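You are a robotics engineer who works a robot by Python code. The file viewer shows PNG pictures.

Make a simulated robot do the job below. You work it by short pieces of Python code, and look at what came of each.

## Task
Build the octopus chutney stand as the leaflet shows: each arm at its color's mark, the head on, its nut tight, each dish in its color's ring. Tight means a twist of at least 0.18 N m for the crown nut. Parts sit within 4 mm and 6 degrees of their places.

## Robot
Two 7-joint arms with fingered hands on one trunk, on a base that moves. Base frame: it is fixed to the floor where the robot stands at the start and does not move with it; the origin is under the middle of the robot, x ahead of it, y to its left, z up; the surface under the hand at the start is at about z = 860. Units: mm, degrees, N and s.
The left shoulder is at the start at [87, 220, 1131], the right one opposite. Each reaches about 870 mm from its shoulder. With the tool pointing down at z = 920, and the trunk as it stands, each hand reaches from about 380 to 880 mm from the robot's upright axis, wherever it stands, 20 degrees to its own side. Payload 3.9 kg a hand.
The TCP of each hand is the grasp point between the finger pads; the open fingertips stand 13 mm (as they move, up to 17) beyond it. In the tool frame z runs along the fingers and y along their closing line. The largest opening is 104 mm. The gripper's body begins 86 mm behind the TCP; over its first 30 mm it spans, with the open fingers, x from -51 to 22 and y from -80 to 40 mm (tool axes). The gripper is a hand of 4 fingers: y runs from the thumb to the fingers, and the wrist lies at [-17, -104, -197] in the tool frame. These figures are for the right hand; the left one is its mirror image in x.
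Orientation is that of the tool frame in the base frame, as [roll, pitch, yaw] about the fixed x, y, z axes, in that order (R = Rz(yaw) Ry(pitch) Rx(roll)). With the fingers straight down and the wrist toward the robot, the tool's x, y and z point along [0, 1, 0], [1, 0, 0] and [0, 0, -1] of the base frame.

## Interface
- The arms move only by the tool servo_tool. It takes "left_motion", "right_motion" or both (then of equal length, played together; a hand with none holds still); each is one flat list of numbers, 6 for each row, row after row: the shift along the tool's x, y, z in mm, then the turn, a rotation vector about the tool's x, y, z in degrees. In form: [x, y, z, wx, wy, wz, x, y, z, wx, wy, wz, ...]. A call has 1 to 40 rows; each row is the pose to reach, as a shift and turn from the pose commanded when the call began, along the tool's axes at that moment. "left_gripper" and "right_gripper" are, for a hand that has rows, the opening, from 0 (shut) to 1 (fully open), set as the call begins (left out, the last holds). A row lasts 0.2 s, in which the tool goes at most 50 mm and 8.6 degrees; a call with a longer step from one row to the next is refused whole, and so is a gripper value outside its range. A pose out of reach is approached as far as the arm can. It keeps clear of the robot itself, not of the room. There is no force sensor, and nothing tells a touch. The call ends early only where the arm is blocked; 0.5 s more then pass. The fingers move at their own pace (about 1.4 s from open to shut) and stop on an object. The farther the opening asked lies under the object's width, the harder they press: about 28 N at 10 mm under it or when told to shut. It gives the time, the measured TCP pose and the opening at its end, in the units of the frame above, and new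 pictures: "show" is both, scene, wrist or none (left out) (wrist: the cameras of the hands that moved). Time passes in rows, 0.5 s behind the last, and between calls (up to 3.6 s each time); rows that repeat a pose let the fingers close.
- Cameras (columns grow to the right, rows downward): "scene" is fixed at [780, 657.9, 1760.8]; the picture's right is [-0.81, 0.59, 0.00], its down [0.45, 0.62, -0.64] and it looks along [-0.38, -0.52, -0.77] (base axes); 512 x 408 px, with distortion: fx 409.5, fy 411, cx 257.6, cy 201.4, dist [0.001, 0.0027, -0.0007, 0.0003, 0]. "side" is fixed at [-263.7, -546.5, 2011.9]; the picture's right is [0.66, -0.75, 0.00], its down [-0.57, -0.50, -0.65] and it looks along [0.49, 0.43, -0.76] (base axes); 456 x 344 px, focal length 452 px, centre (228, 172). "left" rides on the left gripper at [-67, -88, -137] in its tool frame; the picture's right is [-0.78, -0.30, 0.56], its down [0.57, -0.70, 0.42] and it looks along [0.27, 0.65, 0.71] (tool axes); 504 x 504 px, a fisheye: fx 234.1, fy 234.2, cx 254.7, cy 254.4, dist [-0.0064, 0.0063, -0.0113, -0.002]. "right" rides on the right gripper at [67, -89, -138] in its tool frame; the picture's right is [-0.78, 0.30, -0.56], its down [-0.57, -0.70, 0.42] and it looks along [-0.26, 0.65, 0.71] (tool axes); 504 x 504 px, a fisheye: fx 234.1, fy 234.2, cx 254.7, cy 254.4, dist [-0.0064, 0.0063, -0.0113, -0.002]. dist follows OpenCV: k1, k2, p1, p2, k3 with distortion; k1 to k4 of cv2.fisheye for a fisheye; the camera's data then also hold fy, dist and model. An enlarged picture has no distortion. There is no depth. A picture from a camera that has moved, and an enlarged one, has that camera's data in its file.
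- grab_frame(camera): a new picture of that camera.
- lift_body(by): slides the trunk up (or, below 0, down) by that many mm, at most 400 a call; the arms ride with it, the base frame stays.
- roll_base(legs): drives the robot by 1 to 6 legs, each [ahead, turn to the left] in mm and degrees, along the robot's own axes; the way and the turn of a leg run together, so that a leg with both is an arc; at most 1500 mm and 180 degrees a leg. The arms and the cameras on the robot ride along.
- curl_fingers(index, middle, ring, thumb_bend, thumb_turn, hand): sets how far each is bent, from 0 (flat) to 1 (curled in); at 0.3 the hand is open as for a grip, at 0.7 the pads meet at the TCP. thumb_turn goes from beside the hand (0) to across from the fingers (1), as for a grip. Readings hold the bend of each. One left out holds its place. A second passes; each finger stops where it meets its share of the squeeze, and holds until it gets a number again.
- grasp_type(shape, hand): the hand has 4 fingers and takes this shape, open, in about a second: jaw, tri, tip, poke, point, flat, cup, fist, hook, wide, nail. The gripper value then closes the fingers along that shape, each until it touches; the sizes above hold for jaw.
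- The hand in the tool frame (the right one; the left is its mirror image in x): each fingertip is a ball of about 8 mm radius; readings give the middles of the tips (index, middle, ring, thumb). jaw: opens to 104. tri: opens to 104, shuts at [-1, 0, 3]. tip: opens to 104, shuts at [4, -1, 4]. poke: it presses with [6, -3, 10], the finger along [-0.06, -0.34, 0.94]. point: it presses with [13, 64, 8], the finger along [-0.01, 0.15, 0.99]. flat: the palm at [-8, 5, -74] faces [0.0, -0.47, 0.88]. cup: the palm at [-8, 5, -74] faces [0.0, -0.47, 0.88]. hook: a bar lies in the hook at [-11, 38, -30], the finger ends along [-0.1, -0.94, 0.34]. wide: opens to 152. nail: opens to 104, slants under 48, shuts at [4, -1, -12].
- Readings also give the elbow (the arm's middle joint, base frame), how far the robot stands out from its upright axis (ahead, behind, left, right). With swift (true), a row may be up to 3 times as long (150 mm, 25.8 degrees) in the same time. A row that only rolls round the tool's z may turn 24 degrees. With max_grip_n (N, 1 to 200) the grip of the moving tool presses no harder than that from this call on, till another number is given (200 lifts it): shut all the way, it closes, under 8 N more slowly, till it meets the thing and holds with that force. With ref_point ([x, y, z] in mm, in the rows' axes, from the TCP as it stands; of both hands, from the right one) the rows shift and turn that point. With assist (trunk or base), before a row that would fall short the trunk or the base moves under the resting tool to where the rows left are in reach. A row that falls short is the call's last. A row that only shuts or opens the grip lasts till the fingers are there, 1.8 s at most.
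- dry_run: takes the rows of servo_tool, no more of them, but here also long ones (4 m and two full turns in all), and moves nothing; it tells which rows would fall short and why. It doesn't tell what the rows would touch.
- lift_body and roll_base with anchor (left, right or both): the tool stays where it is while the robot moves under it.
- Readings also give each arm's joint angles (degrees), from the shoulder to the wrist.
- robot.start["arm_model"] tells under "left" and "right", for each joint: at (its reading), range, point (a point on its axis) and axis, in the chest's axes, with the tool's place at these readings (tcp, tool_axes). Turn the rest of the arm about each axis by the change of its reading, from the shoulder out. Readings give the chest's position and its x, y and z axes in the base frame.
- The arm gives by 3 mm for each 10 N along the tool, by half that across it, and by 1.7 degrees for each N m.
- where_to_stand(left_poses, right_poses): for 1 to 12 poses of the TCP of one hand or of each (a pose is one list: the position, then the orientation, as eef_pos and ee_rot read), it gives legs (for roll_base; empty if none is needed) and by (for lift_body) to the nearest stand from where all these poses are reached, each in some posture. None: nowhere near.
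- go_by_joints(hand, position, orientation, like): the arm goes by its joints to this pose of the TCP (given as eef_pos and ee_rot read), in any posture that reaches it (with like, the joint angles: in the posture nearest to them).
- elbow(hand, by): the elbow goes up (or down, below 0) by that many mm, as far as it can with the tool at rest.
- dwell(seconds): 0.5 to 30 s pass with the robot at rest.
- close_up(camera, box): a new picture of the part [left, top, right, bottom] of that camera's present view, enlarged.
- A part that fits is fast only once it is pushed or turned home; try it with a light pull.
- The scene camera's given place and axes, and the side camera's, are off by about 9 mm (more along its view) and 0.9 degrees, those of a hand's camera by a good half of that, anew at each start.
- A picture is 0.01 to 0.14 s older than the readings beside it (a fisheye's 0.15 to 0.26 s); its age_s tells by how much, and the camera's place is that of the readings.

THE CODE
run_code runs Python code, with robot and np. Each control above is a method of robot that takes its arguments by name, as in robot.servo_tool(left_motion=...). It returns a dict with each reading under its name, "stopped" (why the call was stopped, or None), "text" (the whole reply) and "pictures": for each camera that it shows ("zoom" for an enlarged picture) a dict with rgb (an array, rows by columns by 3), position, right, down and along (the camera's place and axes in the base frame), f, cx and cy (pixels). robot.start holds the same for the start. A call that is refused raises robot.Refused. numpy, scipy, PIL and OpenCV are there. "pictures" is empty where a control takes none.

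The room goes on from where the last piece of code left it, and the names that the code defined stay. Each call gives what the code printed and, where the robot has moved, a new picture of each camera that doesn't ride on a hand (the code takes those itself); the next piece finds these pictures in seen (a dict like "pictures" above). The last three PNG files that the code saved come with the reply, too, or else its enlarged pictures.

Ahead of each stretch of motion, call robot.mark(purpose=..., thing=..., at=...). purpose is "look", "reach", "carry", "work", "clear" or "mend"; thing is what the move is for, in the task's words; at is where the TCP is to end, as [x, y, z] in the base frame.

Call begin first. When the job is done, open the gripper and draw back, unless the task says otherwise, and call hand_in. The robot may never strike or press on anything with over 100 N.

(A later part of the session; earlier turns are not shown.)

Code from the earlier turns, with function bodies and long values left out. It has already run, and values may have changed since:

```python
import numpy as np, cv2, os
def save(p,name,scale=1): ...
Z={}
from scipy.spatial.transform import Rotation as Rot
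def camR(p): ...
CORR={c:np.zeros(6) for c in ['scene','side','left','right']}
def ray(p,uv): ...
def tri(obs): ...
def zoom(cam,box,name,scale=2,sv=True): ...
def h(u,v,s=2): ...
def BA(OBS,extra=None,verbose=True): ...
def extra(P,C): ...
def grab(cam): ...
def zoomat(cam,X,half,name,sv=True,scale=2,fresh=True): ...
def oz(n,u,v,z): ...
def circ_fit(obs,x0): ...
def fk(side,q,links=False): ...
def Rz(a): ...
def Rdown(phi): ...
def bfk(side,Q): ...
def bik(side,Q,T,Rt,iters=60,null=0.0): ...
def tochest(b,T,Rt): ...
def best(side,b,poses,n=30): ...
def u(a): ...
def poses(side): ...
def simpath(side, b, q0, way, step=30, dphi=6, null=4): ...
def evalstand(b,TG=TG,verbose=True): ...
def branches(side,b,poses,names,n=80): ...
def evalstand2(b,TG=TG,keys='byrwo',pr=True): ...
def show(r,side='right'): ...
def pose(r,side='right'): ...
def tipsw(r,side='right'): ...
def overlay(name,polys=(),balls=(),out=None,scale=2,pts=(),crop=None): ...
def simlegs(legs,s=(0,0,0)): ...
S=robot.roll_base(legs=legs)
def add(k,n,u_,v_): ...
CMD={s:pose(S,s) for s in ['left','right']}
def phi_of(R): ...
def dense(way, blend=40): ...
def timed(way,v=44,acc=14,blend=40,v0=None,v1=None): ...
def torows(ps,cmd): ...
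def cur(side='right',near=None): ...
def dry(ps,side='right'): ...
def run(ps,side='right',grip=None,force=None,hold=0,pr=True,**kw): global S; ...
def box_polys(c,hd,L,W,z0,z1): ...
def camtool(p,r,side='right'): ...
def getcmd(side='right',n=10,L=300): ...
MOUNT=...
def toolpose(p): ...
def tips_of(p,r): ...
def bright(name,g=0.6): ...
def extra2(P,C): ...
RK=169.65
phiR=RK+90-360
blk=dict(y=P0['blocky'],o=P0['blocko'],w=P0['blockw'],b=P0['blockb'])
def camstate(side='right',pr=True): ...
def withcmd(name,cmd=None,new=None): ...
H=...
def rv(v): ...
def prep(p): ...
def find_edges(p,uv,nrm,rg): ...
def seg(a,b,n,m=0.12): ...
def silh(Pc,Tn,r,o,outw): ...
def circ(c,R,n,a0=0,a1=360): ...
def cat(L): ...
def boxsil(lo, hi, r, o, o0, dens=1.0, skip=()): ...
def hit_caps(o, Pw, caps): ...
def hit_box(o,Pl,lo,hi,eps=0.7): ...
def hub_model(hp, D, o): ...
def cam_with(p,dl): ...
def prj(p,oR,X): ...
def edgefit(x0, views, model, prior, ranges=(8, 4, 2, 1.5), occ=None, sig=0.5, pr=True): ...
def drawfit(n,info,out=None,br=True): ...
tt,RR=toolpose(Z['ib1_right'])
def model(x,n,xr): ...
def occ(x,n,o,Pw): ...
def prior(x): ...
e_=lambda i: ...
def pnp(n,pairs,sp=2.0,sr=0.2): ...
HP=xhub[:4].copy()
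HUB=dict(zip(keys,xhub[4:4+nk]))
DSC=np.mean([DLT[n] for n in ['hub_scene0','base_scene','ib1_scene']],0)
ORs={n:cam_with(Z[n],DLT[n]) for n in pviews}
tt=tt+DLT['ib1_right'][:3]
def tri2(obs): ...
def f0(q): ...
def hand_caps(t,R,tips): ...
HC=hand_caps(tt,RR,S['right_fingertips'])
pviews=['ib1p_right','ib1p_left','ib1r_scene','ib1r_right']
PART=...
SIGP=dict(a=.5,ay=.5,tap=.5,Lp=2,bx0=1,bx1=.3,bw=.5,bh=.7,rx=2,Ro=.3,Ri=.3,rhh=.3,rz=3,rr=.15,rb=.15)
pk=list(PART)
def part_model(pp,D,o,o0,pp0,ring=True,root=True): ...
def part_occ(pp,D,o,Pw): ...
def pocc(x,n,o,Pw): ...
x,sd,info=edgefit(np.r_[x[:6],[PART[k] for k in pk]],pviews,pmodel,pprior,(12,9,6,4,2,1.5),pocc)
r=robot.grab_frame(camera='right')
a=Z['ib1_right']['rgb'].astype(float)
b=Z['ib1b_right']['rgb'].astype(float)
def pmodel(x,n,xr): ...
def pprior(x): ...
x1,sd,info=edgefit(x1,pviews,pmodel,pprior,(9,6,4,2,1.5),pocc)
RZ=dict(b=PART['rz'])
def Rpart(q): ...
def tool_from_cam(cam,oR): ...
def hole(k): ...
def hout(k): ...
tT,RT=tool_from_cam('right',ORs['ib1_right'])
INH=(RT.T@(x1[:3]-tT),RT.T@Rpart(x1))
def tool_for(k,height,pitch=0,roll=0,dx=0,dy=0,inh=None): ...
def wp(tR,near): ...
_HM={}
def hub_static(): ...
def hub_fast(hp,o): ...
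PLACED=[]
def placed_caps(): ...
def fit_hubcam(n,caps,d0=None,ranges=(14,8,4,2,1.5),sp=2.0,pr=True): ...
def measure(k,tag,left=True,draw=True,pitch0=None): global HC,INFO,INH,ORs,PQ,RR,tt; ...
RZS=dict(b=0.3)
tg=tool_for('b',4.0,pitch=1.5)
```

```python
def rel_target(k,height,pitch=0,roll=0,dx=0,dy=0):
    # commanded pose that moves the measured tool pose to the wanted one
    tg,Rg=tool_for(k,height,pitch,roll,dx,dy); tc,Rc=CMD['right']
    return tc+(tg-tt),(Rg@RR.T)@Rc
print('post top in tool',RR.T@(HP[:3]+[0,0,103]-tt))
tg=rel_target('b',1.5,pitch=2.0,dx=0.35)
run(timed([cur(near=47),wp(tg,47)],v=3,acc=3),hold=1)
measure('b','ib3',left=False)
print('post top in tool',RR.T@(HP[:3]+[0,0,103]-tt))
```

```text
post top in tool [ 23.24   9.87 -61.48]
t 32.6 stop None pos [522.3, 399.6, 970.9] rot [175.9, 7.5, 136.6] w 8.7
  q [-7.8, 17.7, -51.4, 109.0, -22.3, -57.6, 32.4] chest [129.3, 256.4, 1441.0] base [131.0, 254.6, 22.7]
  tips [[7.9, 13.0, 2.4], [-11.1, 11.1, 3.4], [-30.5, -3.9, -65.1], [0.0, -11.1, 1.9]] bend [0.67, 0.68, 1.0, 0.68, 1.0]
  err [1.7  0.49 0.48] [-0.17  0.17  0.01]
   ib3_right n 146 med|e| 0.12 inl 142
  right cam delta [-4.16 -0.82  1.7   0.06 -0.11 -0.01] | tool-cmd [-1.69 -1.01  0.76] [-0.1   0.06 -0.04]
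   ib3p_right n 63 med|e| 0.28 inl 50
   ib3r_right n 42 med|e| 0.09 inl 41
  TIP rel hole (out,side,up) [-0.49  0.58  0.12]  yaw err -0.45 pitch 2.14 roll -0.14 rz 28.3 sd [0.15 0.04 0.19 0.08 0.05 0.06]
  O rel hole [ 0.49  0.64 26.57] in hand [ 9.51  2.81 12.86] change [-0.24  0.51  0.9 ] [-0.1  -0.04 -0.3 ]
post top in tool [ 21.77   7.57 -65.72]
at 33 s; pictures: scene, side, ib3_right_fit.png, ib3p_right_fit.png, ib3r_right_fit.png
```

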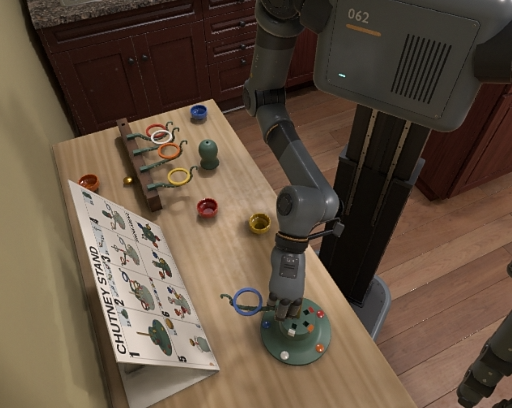

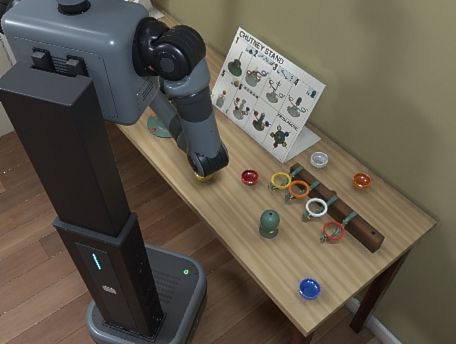

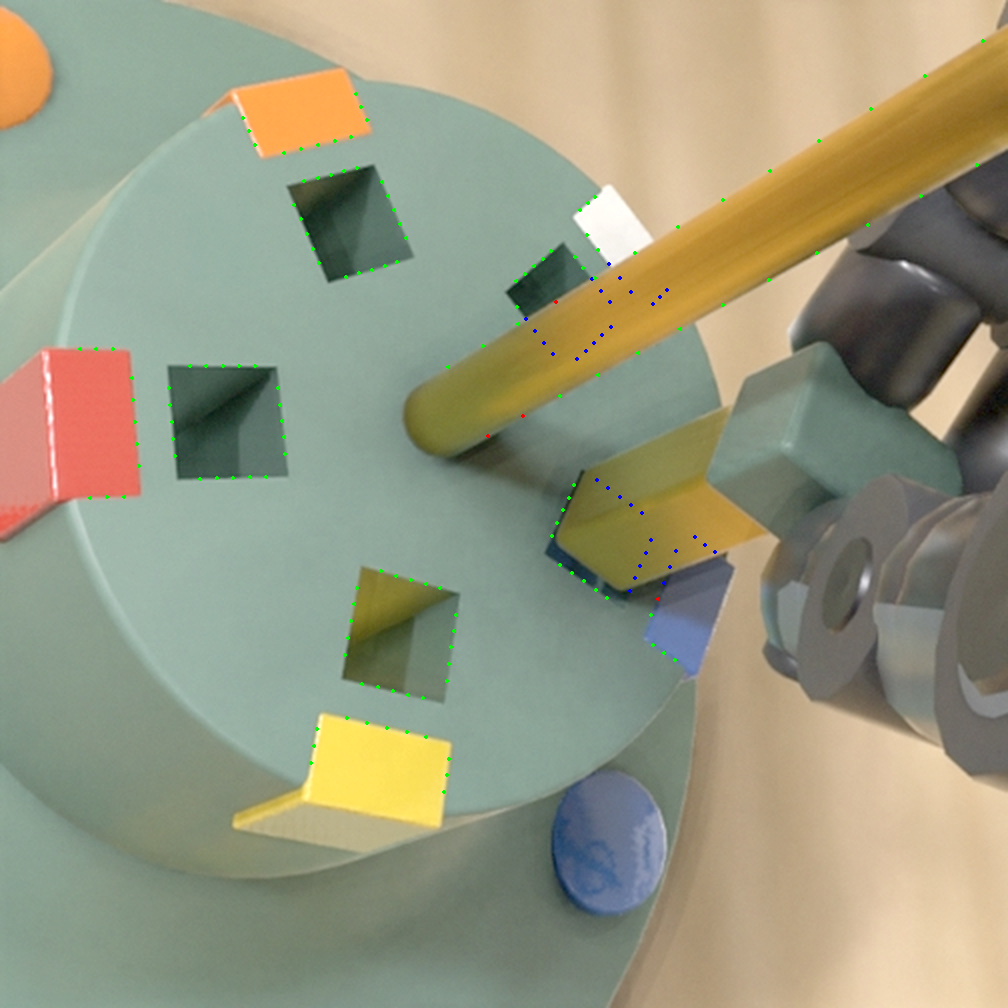

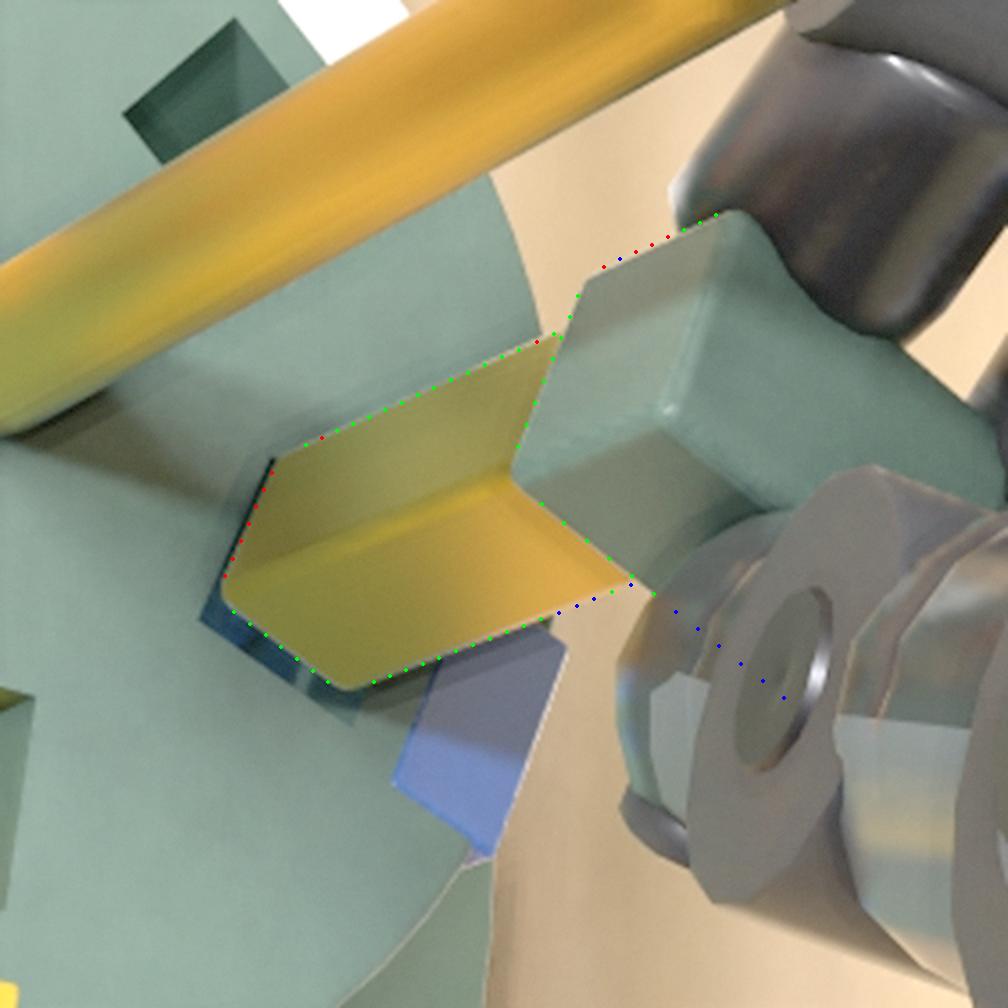

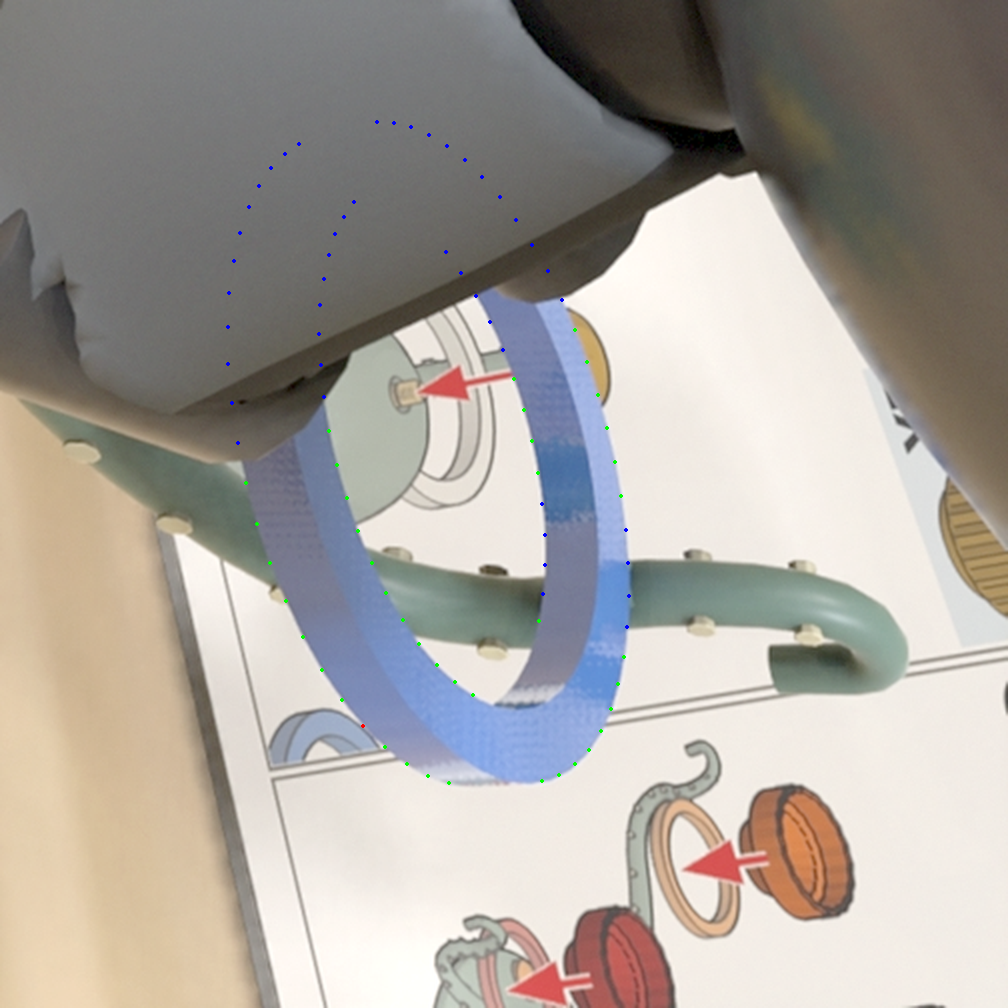

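```python
INH=(INH[0]-0.75*np.array([-0.24,0.51,0.9]),INH[1])
import inspect
def measure(k,tag,left=True,draw=True,pitch0=None,sdep=0.12):
    global INH,ORs,tt,RR,HC,INFO,PQ
    pr_=grab('right'); tc,Rc=CMD['right']; tt,RR=tc+OFF[0],Rc
    d0=np.r_[tt-toolpose(pr_)[0],0,0,0]
    t_,R_=toolpose(pr_); O=t_+R_@INH[0]; Rp=R_@INH[1]
    zoomat('right',(HP[:3]+hole(k))/2+[0,0,8]-d0[:3],54,tag+'_right',sv=False,fresh=False)
    zoomat('right',O-Rp@[0,0,9],24,tag+'p_right',sv=False,fresh=False)
    zoomat('right',O+Rp@[84,0,RZ[k]-3],44,tag+'r_right',sv=False,fresh=False)
    O=tt+RR@INH[0]; Rp=RR@INH[1]; tip=O-Rp@[0,0,PART['Lp']]
    HC=hand_caps(tt,RR,S['right_fingertips']); caps=HC+[(tip,O+Rp@[0,0,6],8.5),(O+Rp@[0,0,6],O+Rp@[60,0,6],9)]
    dR,sd,info=fit_hubcam(tag+'_right',caps,d0=d0,sp=4.0,pr=False); INFO=dict(info); e_=info[tag+'_right']; print('  hub inliers',(np.abs(e_[3][e_[2]])<.7).sum(),'of',e_[2].sum())
    ORs={tag+s+'_right':cam_with(Z[tag+s+'_right'],dR) for s in ('p','r')}; pv=list(ORs)
    tt,RR=tool_from_cam('right',ORs[tag+'p_right']); HC=hand_caps(tt,RR,S['right_fingertips'])
    print('  right cam delta',dR,'| tool-cmd',tt-tc,np.degrees(Rot.from_matrix(RR@Rc.T).as_rotvec()))
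    if left:
        zoomat('left',HP[:3]+[0,0,15],left if left is not True else 11,tag+'p_left',sv=False)
        dL,sd,info=fit_hubcam(tag+'p_left',caps,ranges=(8,4,2,1.5)); ORs[tag+'p_left']=cam_with(Z[tag+'p_left'],dL); pv.append(tag+'p_left'); print('  left cam delta',dL)
    O=tt+RR@INH[0]; Rp=RR@INH[1]; yaw=np.degrees(np.arctan2(Rp[1,0],Rp[0,0])); yaw+=360*round((hout(k)-yaw)/360); w=np.degrees(Rot.from_matrix(Rz(-yaw)@Rp).as_rotvec())
    q0=np.r_[O,yaw,w[1],w[0],RZ[k]]
    gl=np.array([7.0,0,9.5]); G0=O+Rp@gl   # grip point: stays where it was along the closing line
    if pitch0 is not None: q0[4]+=pitch0; q0[:3]=G0-Rpart(q0)@gl
    def model(x,n,xr):
        oR=ORs[n]; return (oR,)+part_model(x[:6],dict(PART,rz=x[6]),oR[0],oR[0],xr[:6],ring='r_' in n,root='r_' not in n)
    def occ(x,n,o,Pw):
        m=part_occ(x[:6],PART,o,Pw)|(Pw[:,2]<HP[2]+0.3)&(np.linalg.norm(Pw-HP[:3],axis=1)<45)
        if n.endswith('r_right'):
            return m|hit_caps(RR.T@(o-tt),(Pw-tt)@RR,[([0,-10,2],[-2,-30,-35],9),([-2,-30,-35],[-5,-22,-90],13)])
        return m|hit_caps(o,Pw,[(a,b,r-1.5) for a,b,r in HC]+[(HP[:3],HP[:3]+[0,0,102],4.5)]+[(a,b,r-2) for a,b,r in placed_caps()])
    def pri(x):
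        dg=RR.T@(x[:3]+Rpart(x)@gl-G0); return np.r_[dg/[2,sdep,2],(x[6]-RZ[k])/RZS.get(k,1.0)]
    x,sd,info=edgefit(q0,pv,model,pri,(14,9,6,4,2,1.5),occ); INFO.update(info)
    PQ=x; Rp=Rpart(x); tip=x[:3]-Rp@[0,0,PART['Lp']]; e=Rz(-hout(k))@(tip-hole(k)); old=INH
    INH=(RR.T@(x[:3]-tt),RR.T@Rp)
    print('  TIP rel hole (out,side,up)',e,' yaw err %.2f pitch %.2f roll %.2f rz %.1f'%(x[3]-hout(k),x[4],x[5],x[6]),'sd',sd[:6])
    print('  O rel hole',Rz(-hout(k))@(x[:3]-hole(k)),'in hand',INH[0],'change',INH[0]-old[0],np.degrees(Rot.from_matrix(old[1].T@INH[1]).as_rotvec()))
    print('  post top in tool',RR.T@(HP[:3]+[0,0,103]-tt))
    if draw:
        drawfit(tag+'_right',INFO); drawfit(tag+'p_right',INFO)
        if left: drawfit(tag+'p_left',INFO)
    return e
OFF=[tt-CMD['right'][0]]
def nudge(k,out=0,side=0,up=0,base=None):
    tc,Rc=base or CMD['right']; return (tc+out*u(hout(k))+side*u(hout(k)+90)+[0,0,up],Rc)
robot.mark(purpose='work',thing='blue arm',at=[float(v) for v in tool_for('b',-26.5)[0]])
run([nudge('b',0.75,-0.15,0),nudge('b',0.75,-0.15,-1.2),nudge('b',0.75,-0.15,-3),nudge('b',0.75,-0.15,-4)],hold=1)
measure('b','ib4',left=False,sdep=0.05)
```

```text
t 33.8 stop None pos [522.0, 398.2, 966.3] rot [175.9, 7.5, 136.6] w 8.7
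  q [-7.9, 17.7, -51.3, 108.5, -22.4, -56.9, 32.5] chest [129.1, 256.5, 1441.0] base [131.0, 254.6, 22.7]
  tips [[7.9, 13.0, 2.4], [-11.1, 11.1, 3.4], [-30.5, -3.9, -65.1], [-0.3, -9.7, 1.9]] bend [0.67, 0.68, 1.0, 0.68, 1.0]
  err [ 0.95 -0.29 -0.12] [-0.17  0.17  0.01]
  hub inliers 136 of 139
  right cam delta [-2.15 -1.09  1.49  0.1  -0.15  0.04] | tool-cmd [-0.84 -1.42  1.76] [-0.11  0.02 -0.02]
   ib4p_right n 50 med|e| 0.30 inl 36
   ib4r_right n 40 med|e| 0.13 inl 39
  TIP rel hole (out,side,up) [ 0.8  -0.06 -2.24]  yaw err 1.19 pitch 2.74 roll -0.38 rz 28.1 sd [0.07 0.02 0.09 0.04 0.05 0.06]
  O rel hole [ 2.06  0.14 24.19] in hand [ 9.51  2.23 12.18] change [-0.17 -0.2  -0.  ] [-0.33  0.63  1.61]
  post top in tool [ 22.97   7.7  -68.92]
at 34 s; pictures: scene, side, ib4_right_fit.png, ib4p_right_fit.png
```

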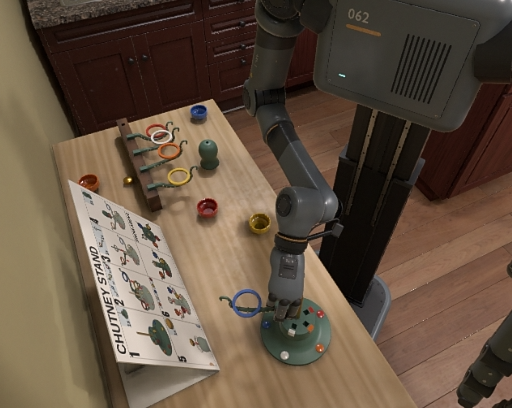

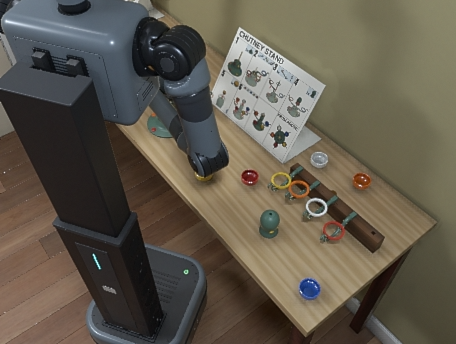

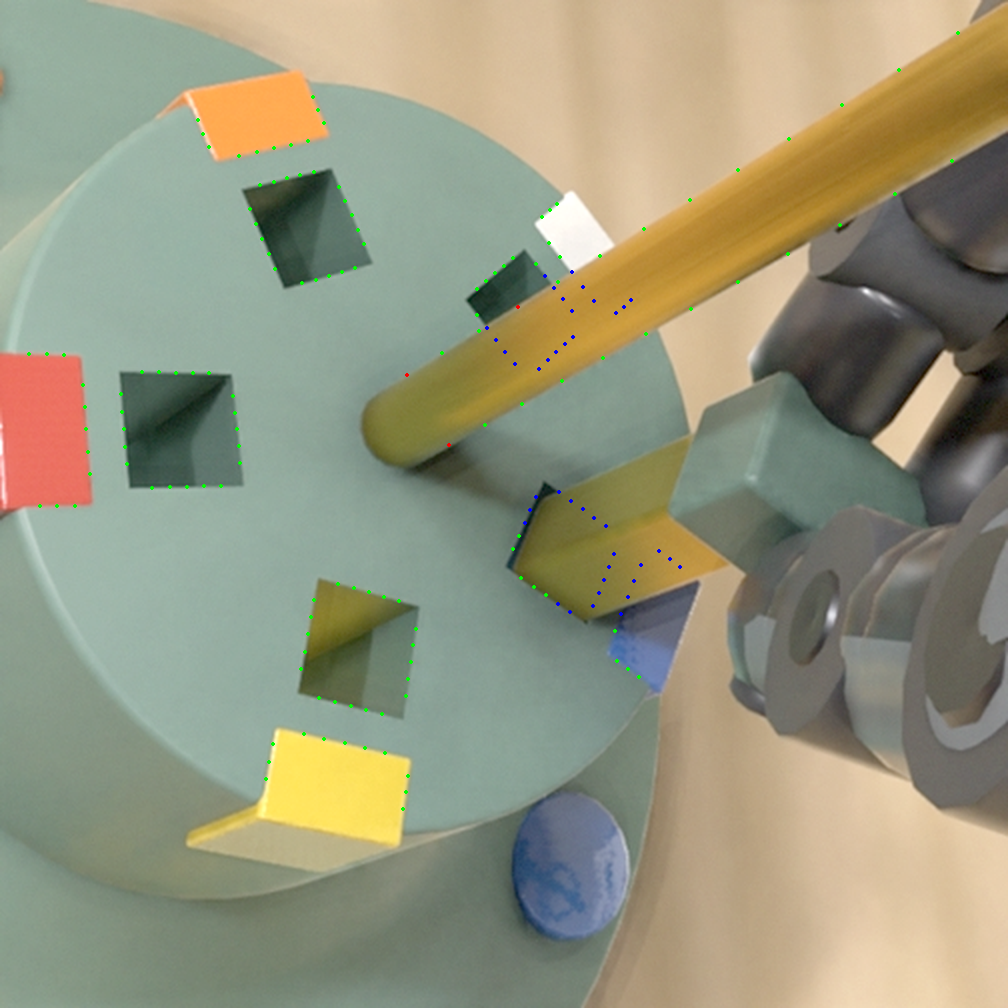

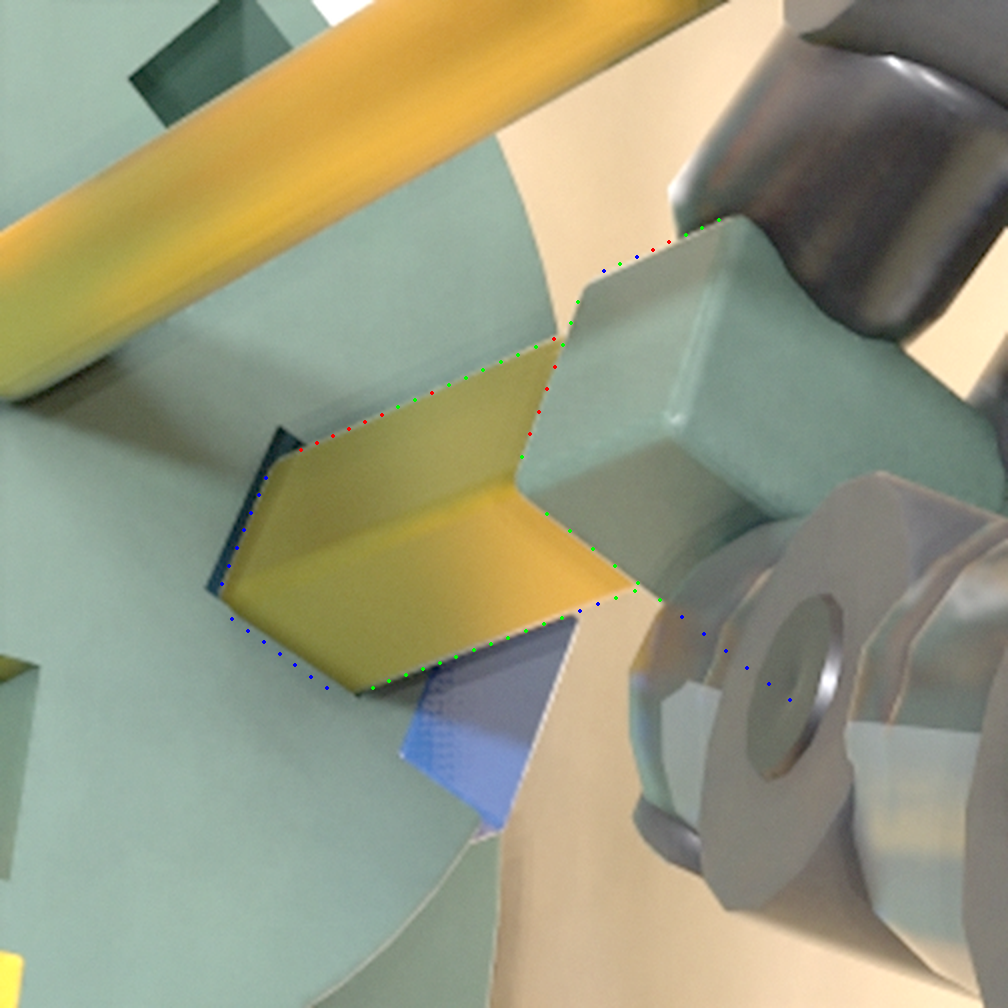

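```python
def pivot(k,Gw,ang,out=0,side=0,up=0,yaw=0,base=None):
    # turn the commanded pose by ang about the arm's cross axis (plus: top outward) through Gw, then shift
    tc,Rc=base or CMD['right']; Rr=rv(ang*u(hout(k)+90))@Rz(yaw); Gc=Gw-OFF[0]
    return (Gc+Rr@(tc-Gc)+out*u(hout(k))+side*u(hout(k)+90)+[0,0,up],Rr@Rc)
OFF=[tt-CMD['right'][0]]
Gw=PQ[:3]+Rpart(PQ)@[7,0,9.5]
ps=[pivot('b',Gw,0,-0.6,0,-1.5),pivot('b',Gw,0.7,-1.1,0,-3.2),pivot('b',Gw,2.5,-1.8,0,-4.5),pivot('b',Gw,4.5,-2.5,0,-5.8),pivot('b',Gw,6.2,-2.9,0,-7.2),pivot('b',Gw,7,-3.0,0,-9)]
run(ps,hold=1)
measure('b','ib5',left=False,sdep=0.1,pitch0=-6)
```

```text
t 35.4 stop None pos [520.9, 400.6, 958.3] rot [175.7, 0.8, 136.3] w 8.8
  q [-8.5, 19.0, -49.2, 108.7, -15.4, -52.5, 32.5] chest [129.7, 255.9, 1441.0] base [131.0, 254.6, 22.6]
  tips [[7.9, 13.0, 2.4], [-11.1, 10.9, 3.2], [-30.5, -3.9, -65.1], [-1.3, -11.1, 3.2]] bend [0.67, 0.68, 1.0, 0.68, 1.0]
  err [1.71 0.41 0.95] [-0.15 -0.26 -0.26]
  hub inliers 127 of 129
  right cam delta [-4.04 -2.08  1.61 -0.25 -0.33  0.05] | tool-cmd [-0.47 -2.31  2.38] [-0.34 -0.45 -0.23]
   ib5p_right n 35 med|e| 0.55 inl 22
   ib5r_right n 32 med|e| 0.30 inl 22
  TIP rel hole (out,side,up) [ -1.1   -1.15 -11.63]  yaw err 0.23 pitch 3.57 roll -1.76 rz 29.1 sd [0.12 0.04 0.16 0.08 0.08 0.11]
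  O rel hole [ 0.54 -0.33 14.78] in hand [ 7.99  2.   14.13] change [-1.52 -0.23  1.95] [-1.58 -5.65 -0.91]
  post top in tool [ 28.89   8.47 -74.26]
at 35 s; pictures: scene, side, ib5_right_fit.png, ib5p_right_fit.png
```

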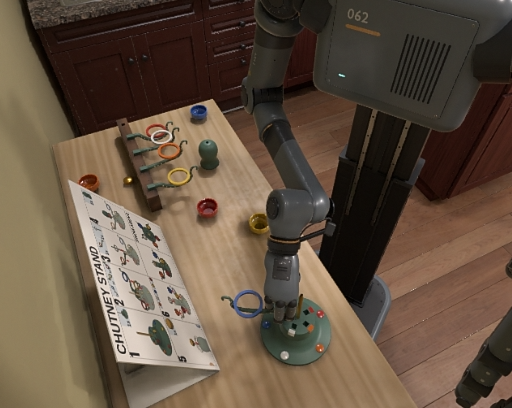

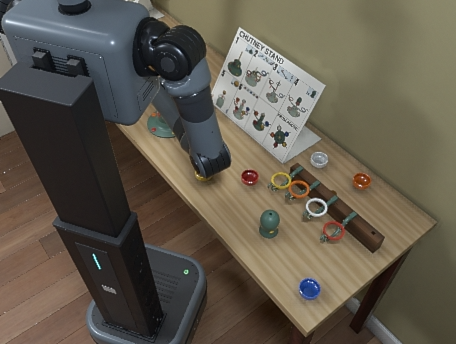

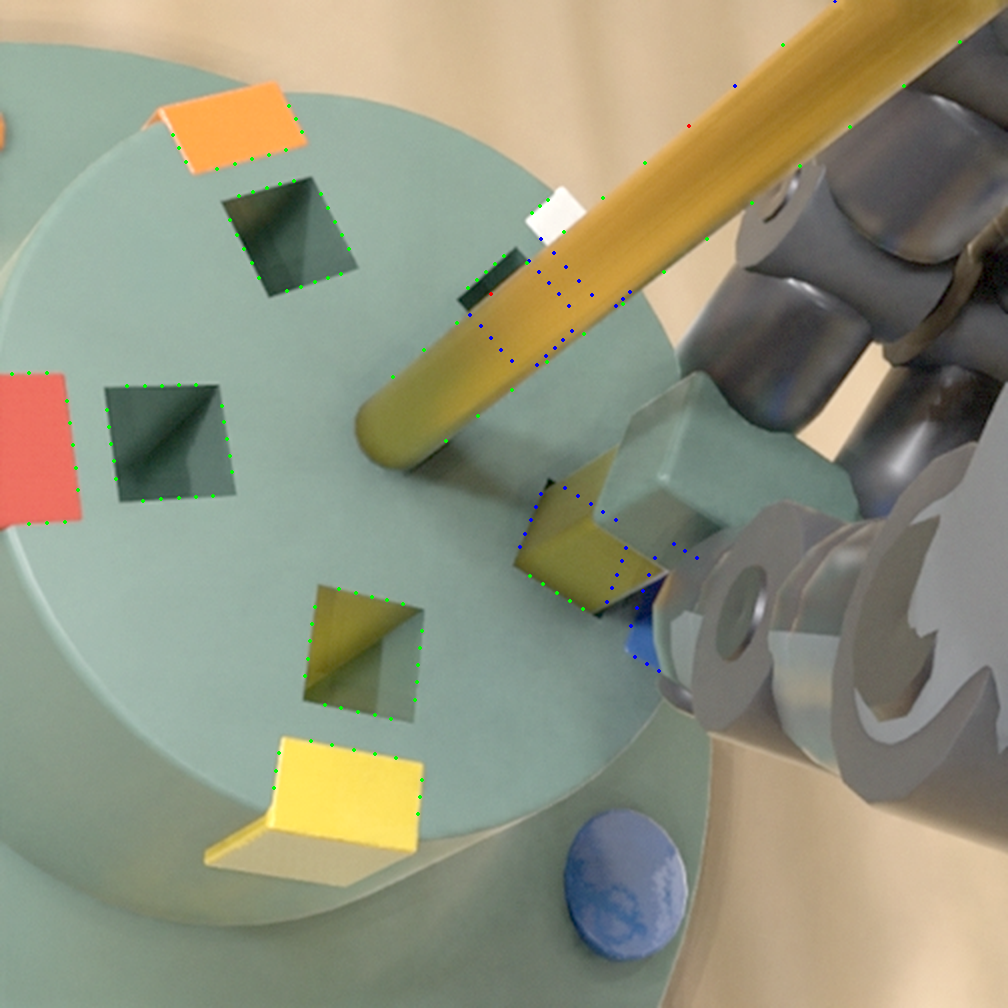

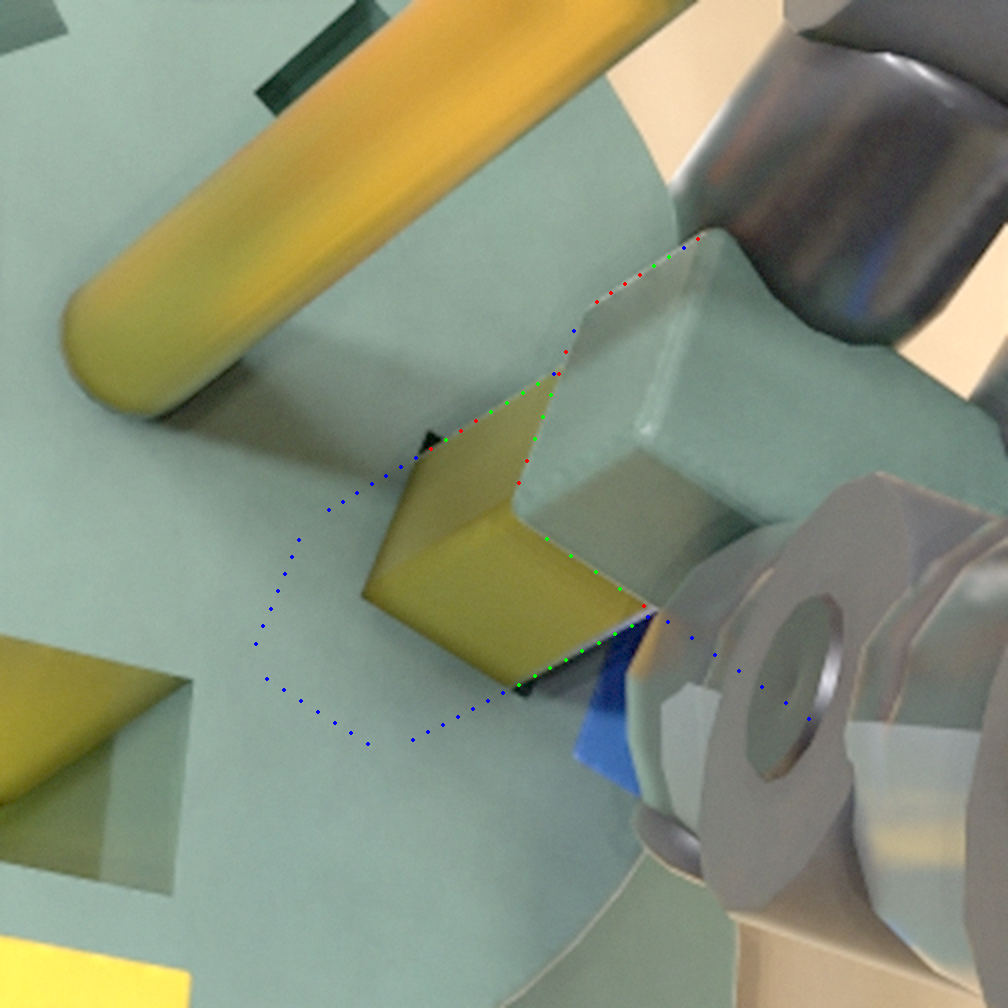

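```python
ps=[nudge('b',-0.2,0.4,-2),nudge('b',-0.4,0.7,-5.5),nudge('b',-0.5,0.8,-9.5),nudge('b',-0.5,0.8,-13),nudge('b',-0.5,0.8,-15.5),nudge('b',-0.5,0.8,-16.5)]
run(ps,hold=1)
measure('b','ib6',left=False,sdep=0.3,pitch0=-1.5)
zoomat('scene',HP[:3]+30*u(hout('b'))+[0,0,12],42,'ib6_scene')
```

```text
t 37.1 stop None pos [520.4, 399.4, 943.8] rot [175.6, 0.6, 136.3] w 8.3
  q [-8.6, 18.6, -49.0, 106.0, -16.1, -50.0, 33.1] chest [129.3, 255.9, 1441.0] base [131.0, 254.6, 22.7]
  tips [[7.9, 13.0, 2.4], [-11.1, 10.9, 3.2], [-30.5, -3.9, -65.1], [-1.3, -11.1, 3.2]] bend [0.67, 0.68, 1.0, 0.68, 1.0]
  err [ 1.04 -1.72  2.95] [ 0.07 -0.19 -0.26]
  hub inliers 114 of 121
  right cam delta [-3.31 -0.74  0.93  0.02 -0.11  0.01] | tool-cmd [-0.31 -2.99  4.08] [-0.03 -0.28 -0.24]
   ib6p_right n 21 med|e| 0.36 inl 16
   ib6r_right n 28 med|e| 0.42 inl 20
  TIP rel hole (out,side,up) [ -0.22  -2.41 -26.45]  yaw err -1.29 pitch 1.88 roll -4.94 rz 27.7 sd [0.24 0.08 0.32 0.15 0.15 0.17]
  O rel hole [ 0.7  -0.15 -0.09] in hand [ 7.84  1.73 14.24] change [-0.15 -0.26  0.1 ] [-3.21 -1.93 -1.66]
  post top in tool [ 29.21   9.32 -88.86]
at 37 s; pictures: scene, side, ib6_right_fit.png, ib6p_right_fit.png, ib6_scene.png
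```

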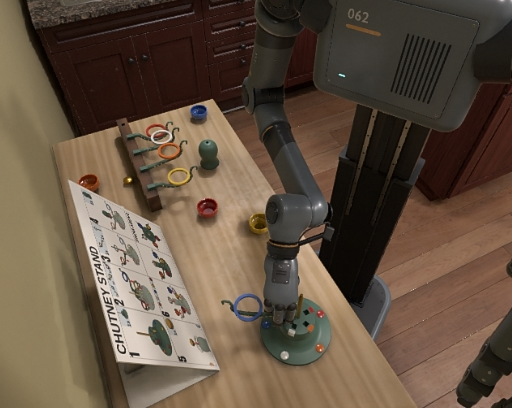

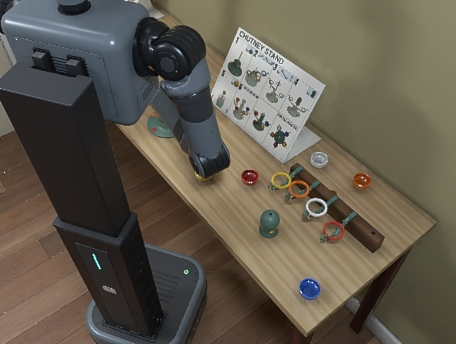

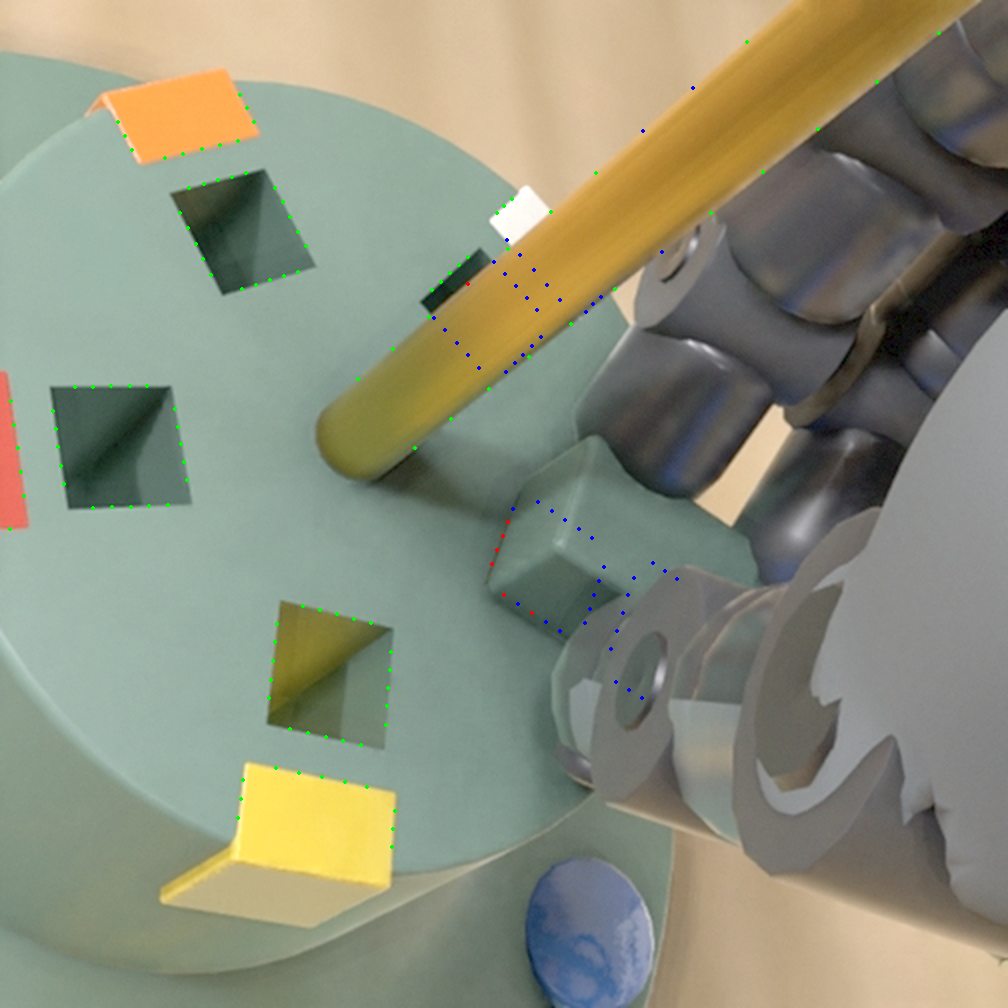

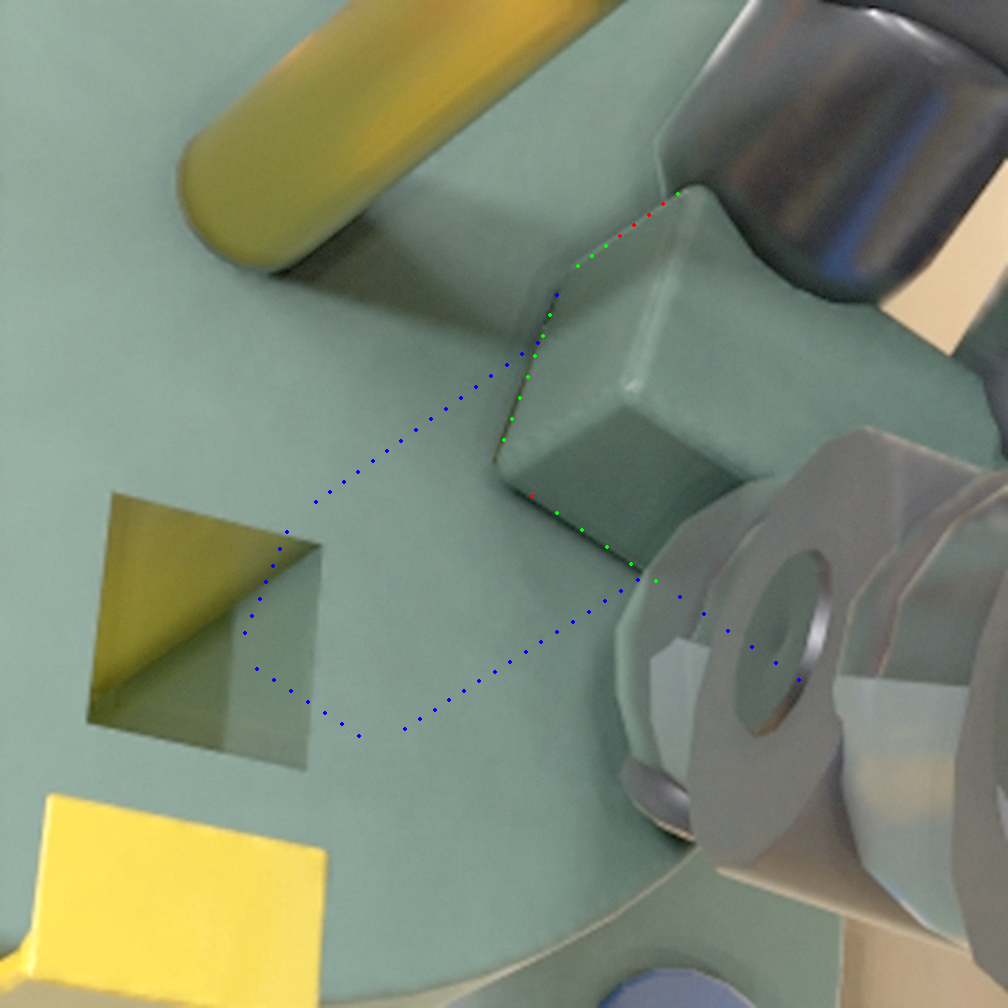

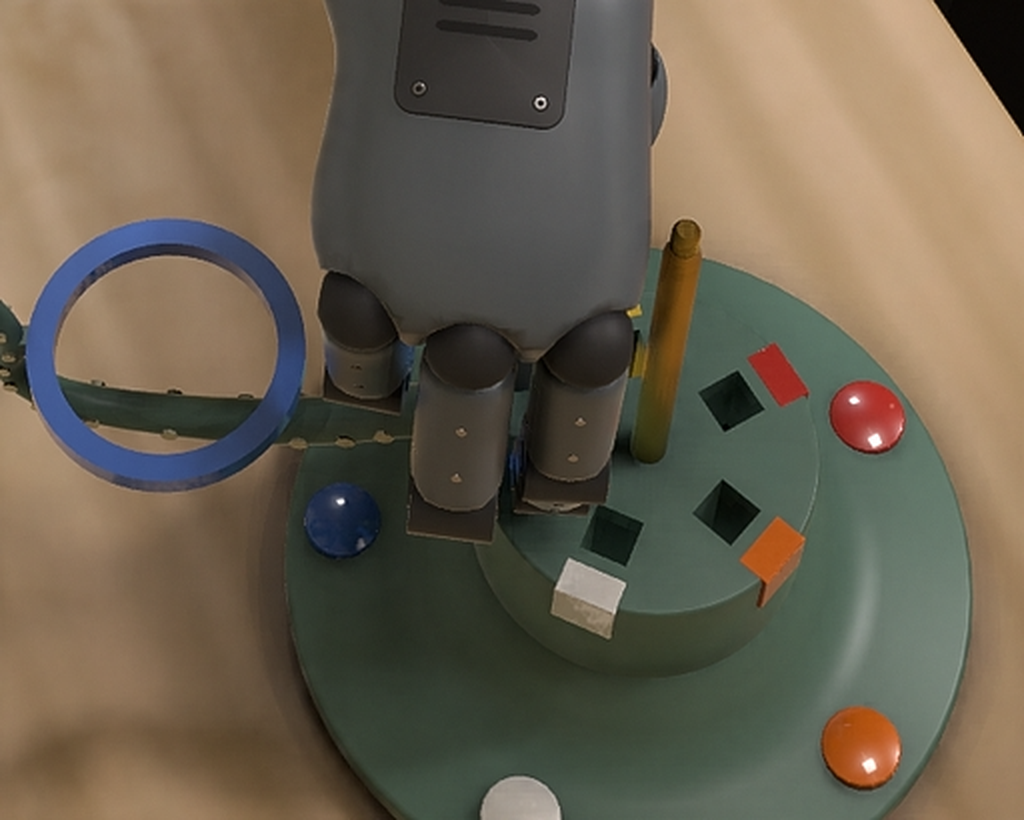

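```python
def fit_hubscene(n,caps=(),ranges=(8,4,2,1.5),hp0=None):
    oR=cam_with(Z[n],DSC); hp0=HP if hp0 is None else hp0
    def model(x,n,xr): return (oR,)+hub_fast([x[0],x[1],HP[2],x[2]],oR[0])
    def occ(x,n,o,Pw):
        c=np.r_[x[:2],HP[2]]; onpost=np.hypot(*(Pw-c).T[:2])<6
        return (hit_caps(o,Pw,[(c,c+[0,0,102],5.0)])&~onpost)|hit_caps(o,Pw,list(caps)+placed_caps())
    x,sd,info=edgefit([hp0[0],hp0[1],hp0[3]],[n],model,lambda x:(x-hp0[[0,1,3]])/20,ranges,occ)
    return np.array([x[0],x[1],HP[2],x[2]]),info
hp,_=fit_hubscene('ib6_scene',HC); print(hp,hp-HP)
def bpose():
    x_,y_,hd=S['robot x, y, heading']; c=S['chest position']; return (c[0],c[1],hd,c[2]-1121.7)
def world_links(side,Q,b=None):
    b=b or bpose(); T,R,PP,AX=bfk(side,np.atleast_2d(Q)); Rb=Rz(b[2]); o=np.array([b[0],b[1],1121.7+b[3]])
    return T@Rb.T+o,Rb@R,PP@Rb.T+o
def ikw(side,q0,t,R,null=6,b=None):
    T,Rc=tochest(b or bpose(),t,R); Q,err,marg,PP=bik(side,np.array([q0],float),T[None],Rc[None],80,null=null); return Q[0],err[0],marg[0]
def simjoint(qa,qb,side='right'):
    Q=qa+np.linspace(0,1,11)[:,None]*(qb-qa); T,R,PP=world_links(side,Q)
    for t,r,p in zip(T,R,PP): print('  tcp',t.round(0),'z',r[:,2].round(2),'wrist',p[5].round(0),'elbow',p[3].round(0))
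gy=np.r_[(blk['y']+5.5*u(RK))[:2],1080]
qa,_,_=ikw('right',S['right_joint angles'],np.array([500,330,1100.]),Rdown(35),null=0)
qb,e,m=ikw('right',[40,82,-88,92,-116,75,-27],gy,Rdown(phiR)); print(qa,qb,e,m); simjoint(qa,qb)
qa,e,m=ikw('right',[8,1,-74,83,-29,-91,102],np.array([480,330,1100.]),Rdown(-25),null=2); 
qb,e2,m2=ikw('right',[25,92,-88,80,-110,50,-45],np.r_[blk['r'][:2],1080],Rdown(phiR)); print(qa,e,m,qb,e2,m2); simjoint(qa,qb)
```

```text
ib6_scene n 100 med|e| 0.06 inl 96
[498.89 420.84 930.86 -42.39] [ 0.08 -0.04  0.    0.04]
[-14.01  21.03 -46.17 138.46 -15.47 -82.5   32.22] [  35.33  109.16  -73.76  116.   -110.43   79.28  -29.02] 4.077987375296122e-13 27.99862411564139
  tcp [ 500.  330. 1100.] z [-0.  0. -1.] wrist [ 424.  256. 1297.] elbow [ 261.  -20. 1167.]
  tcp [ 548.  350. 1129.] z [ 0.38  0.02 -0.92] wrist [ 421.  257. 1287.] elbow [ 301.  -49. 1180.]
  tcp [ 570.  376. 1164.] z [ 0.69  0.12 -0.72] wrist [ 421.  252. 1275.] elbow [ 340.  -74. 1200.]
  tcp [ 564.  402. 1190.] z [ 0.84  0.3  -0.45] wrist [ 426.  242. 1262.] elbow [ 375.  -96. 1228.]
  tcp [ 538.  417. 1191.] z [ 0.82  0.53 -0.22] wrist [ 436.  227. 1248.] elbow [ 406. -115. 1262.]
  tcp [ 505.  409. 1162.] z [ 0.65  0.75 -0.13] wrist [ 452.  205. 1236.] elbow [ 429. -131. 1302.]
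  tcp [ 485.  367. 1112.] z [ 0.41  0.89 -0.2 ] wrist [ 474.  177. 1228.] elbow [ 445. -143. 1346.]
  tcp [ 487.  288. 1058.] z [ 0.19  0.89 -0.41] wrist [ 500.  142. 1227.] elbow [ 452. -154. 1392.]
  tcp [ 512.  174. 1023.] z [ 0.06  0.72 -0.69] wrist [ 529.  102. 1233.] elbow [ 449. -161. 1437.]
  tcp [ 549.   39. 1028.] z [ 0.01  0.4  -0.91] wrist [ 557.   56. 1250.] elbow [ 436. -166. 1481.]
  tcp [ 578. -100. 1080.] z [ 0.  0. -1.] wrist [ 581.    5. 1277.] elbow [ 415. -169. 1520.]
[ -18.6    -6.23  -52.75  119.01  -56.82 -104.41   73.9 ] 2.1805472510827813e-13 10.591056640852315 [ 10.99 122.27 -76.83  95.9  -98.02  43.44 -55.28] 8.565494516002757e-13 24.727253201450665
  tcp [ 480.  330. 1100.] z [-0.  0. -1.] wrist [ 378.  359. 1297.] elbow [ 192.  103. 1164.]
  tcp [ 514.  330. 1087.] z [ 0.27 -0.19 -0.94] wrist [ 360.  347. 1248.] elbow [ 223.   46. 1157.]
  tcp [ 537.  333. 1074.] z [ 0.56 -0.28 -0.78] wrist [ 351.  319. 1197.] elbow [ 259.   -9. 1164.]
  tcp [ 549.  331. 1055.] z [ 0.81 -0.23 -0.54] wrist [ 355.  277. 1150.] elbow [ 297.  -59. 1185.]
  tcp [ 552.  316. 1024.] z [ 0.95 -0.03 -0.31] wrist [ 370.  221. 1112.] elbow [ 333. -103. 1219.]
  tcp [550. 278. 985.] z [ 0.95  0.25 -0.18] wrist [ 396.  153. 1087.] elbow [ 365. -138. 1265.]
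  tcp [550. 208. 944.] z [ 0.83  0.51 -0.22] wrist [ 430.   78. 1081.] elbow [ 389. -163. 1320.]
  tcp [554. 102. 918.] z [ 0.63  0.65 -0.42] wrist [ 467.   -1. 1097.] elbow [ 405. -179. 1382.]
  tcp [560. -33. 924.] z [ 0.41  0.59 -0.69] wrist [ 503.  -79. 1135.] elbow [ 408. -184. 1447.]
  tcp [ 561. -182.  977.] z [ 0.21  0.35 -0.92] wrist [ 531. -153. 1196.] elbow [ 401. -178. 1512.]
  tcp [ 544. -323. 1080.] z [ 0.  0. -1.] wrist [ 546. -217. 1277.] elbow [ 381. -162. 1572.]
at 37 s; pictures: none, as the robot has not moved
```

```python
PLACED.append('b')
c0=cur(near=47)
up=np.array([515,345,1075.])
robot.mark(purpose='clear',thing='blue arm',at=[float(v) for v in up])
run([nudge('b',0,-0.5,2.0)],grip=0.2,pr=False)
c0=cur(near=47)
run(timed([c0,(c0[0]+[0,0,70]+6*u(hout('b')),c0[1],c0[2]),(up,35)],v=36,acc=12,blend=35))
zoomat('scene',HP[:3]+45*u(hout('b'))+[0,0,12],46,'b_done_scene')
def toolray(n,uv,tR):
    o,d=ray(Z[n],h(*uv)); t,R=tR; return R.T@(o-t),R.T@d[0]
def triT(L):
    A=np.zeros((3,3));b=np.zeros(3)
    for o,d in L: M=np.eye(3)-np.outer(d,d); A+=M;b+=M@o
    X=np.linalg.solve(A,b); return X,[round(float(np.linalg.norm(np.cross(X-o,d))),1) for o,d in L]
tR4=toolpose(Z['gb4_right']); tR6=tool_from_cam('right',ORs['ib6p_right'])
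print('ring PIP outer',triT([toolray('gb4_side',(535,297),tR4),toolray('ib6_scene',(326,378),tR6)]))
print('middle PIP outer',triT([toolray('gb4_side',(672,334),tR4),toolray('ib6_scene',(411,505),tR6)]))
print('ring DIP (0.95)',triT([toolray('tips1_scene',(322,196),toolpose(Z['hub_right1'])),toolray('gb1_side',(372,297),toolpose(Z['gb1_right']))]))
```

```text
t 39.7 stop None pos [515.7, 343.1, 1077.0] rot [-180.0, 0.1, 125.1] w 22.1
  q [-12.3, 19.0, -44.9, 132.4, -14.7, -79.0, 32.0] chest [129.1, 256.2, 1441.0] base [131.0, 254.6, 22.6]
  tips [[7.7, 17.6, 3.8], [-10.3, 18.7, 4.4], [-30.2, -6.4, -54.3], [-0.2, -20.1, 1.9]] bend [0.62, 0.62, 0.95, 0.61, 1.0]
  err [ 0.7 -1.9  2. ] [-0.08 -0.06  0.1 ]
ring PIP outer (array([-38.77,  19.09, -37.46]), [3.8, 3.8])
middle PIP outer (array([-18.24,  43.08, -32.37]), [3.1, 3.1])
ring DIP (0.95) (array([-30.35,  -5.64, -31.55]), [1.5, 1.5])
at 40 s; pictures: scene, side, b_done_scene.png
```

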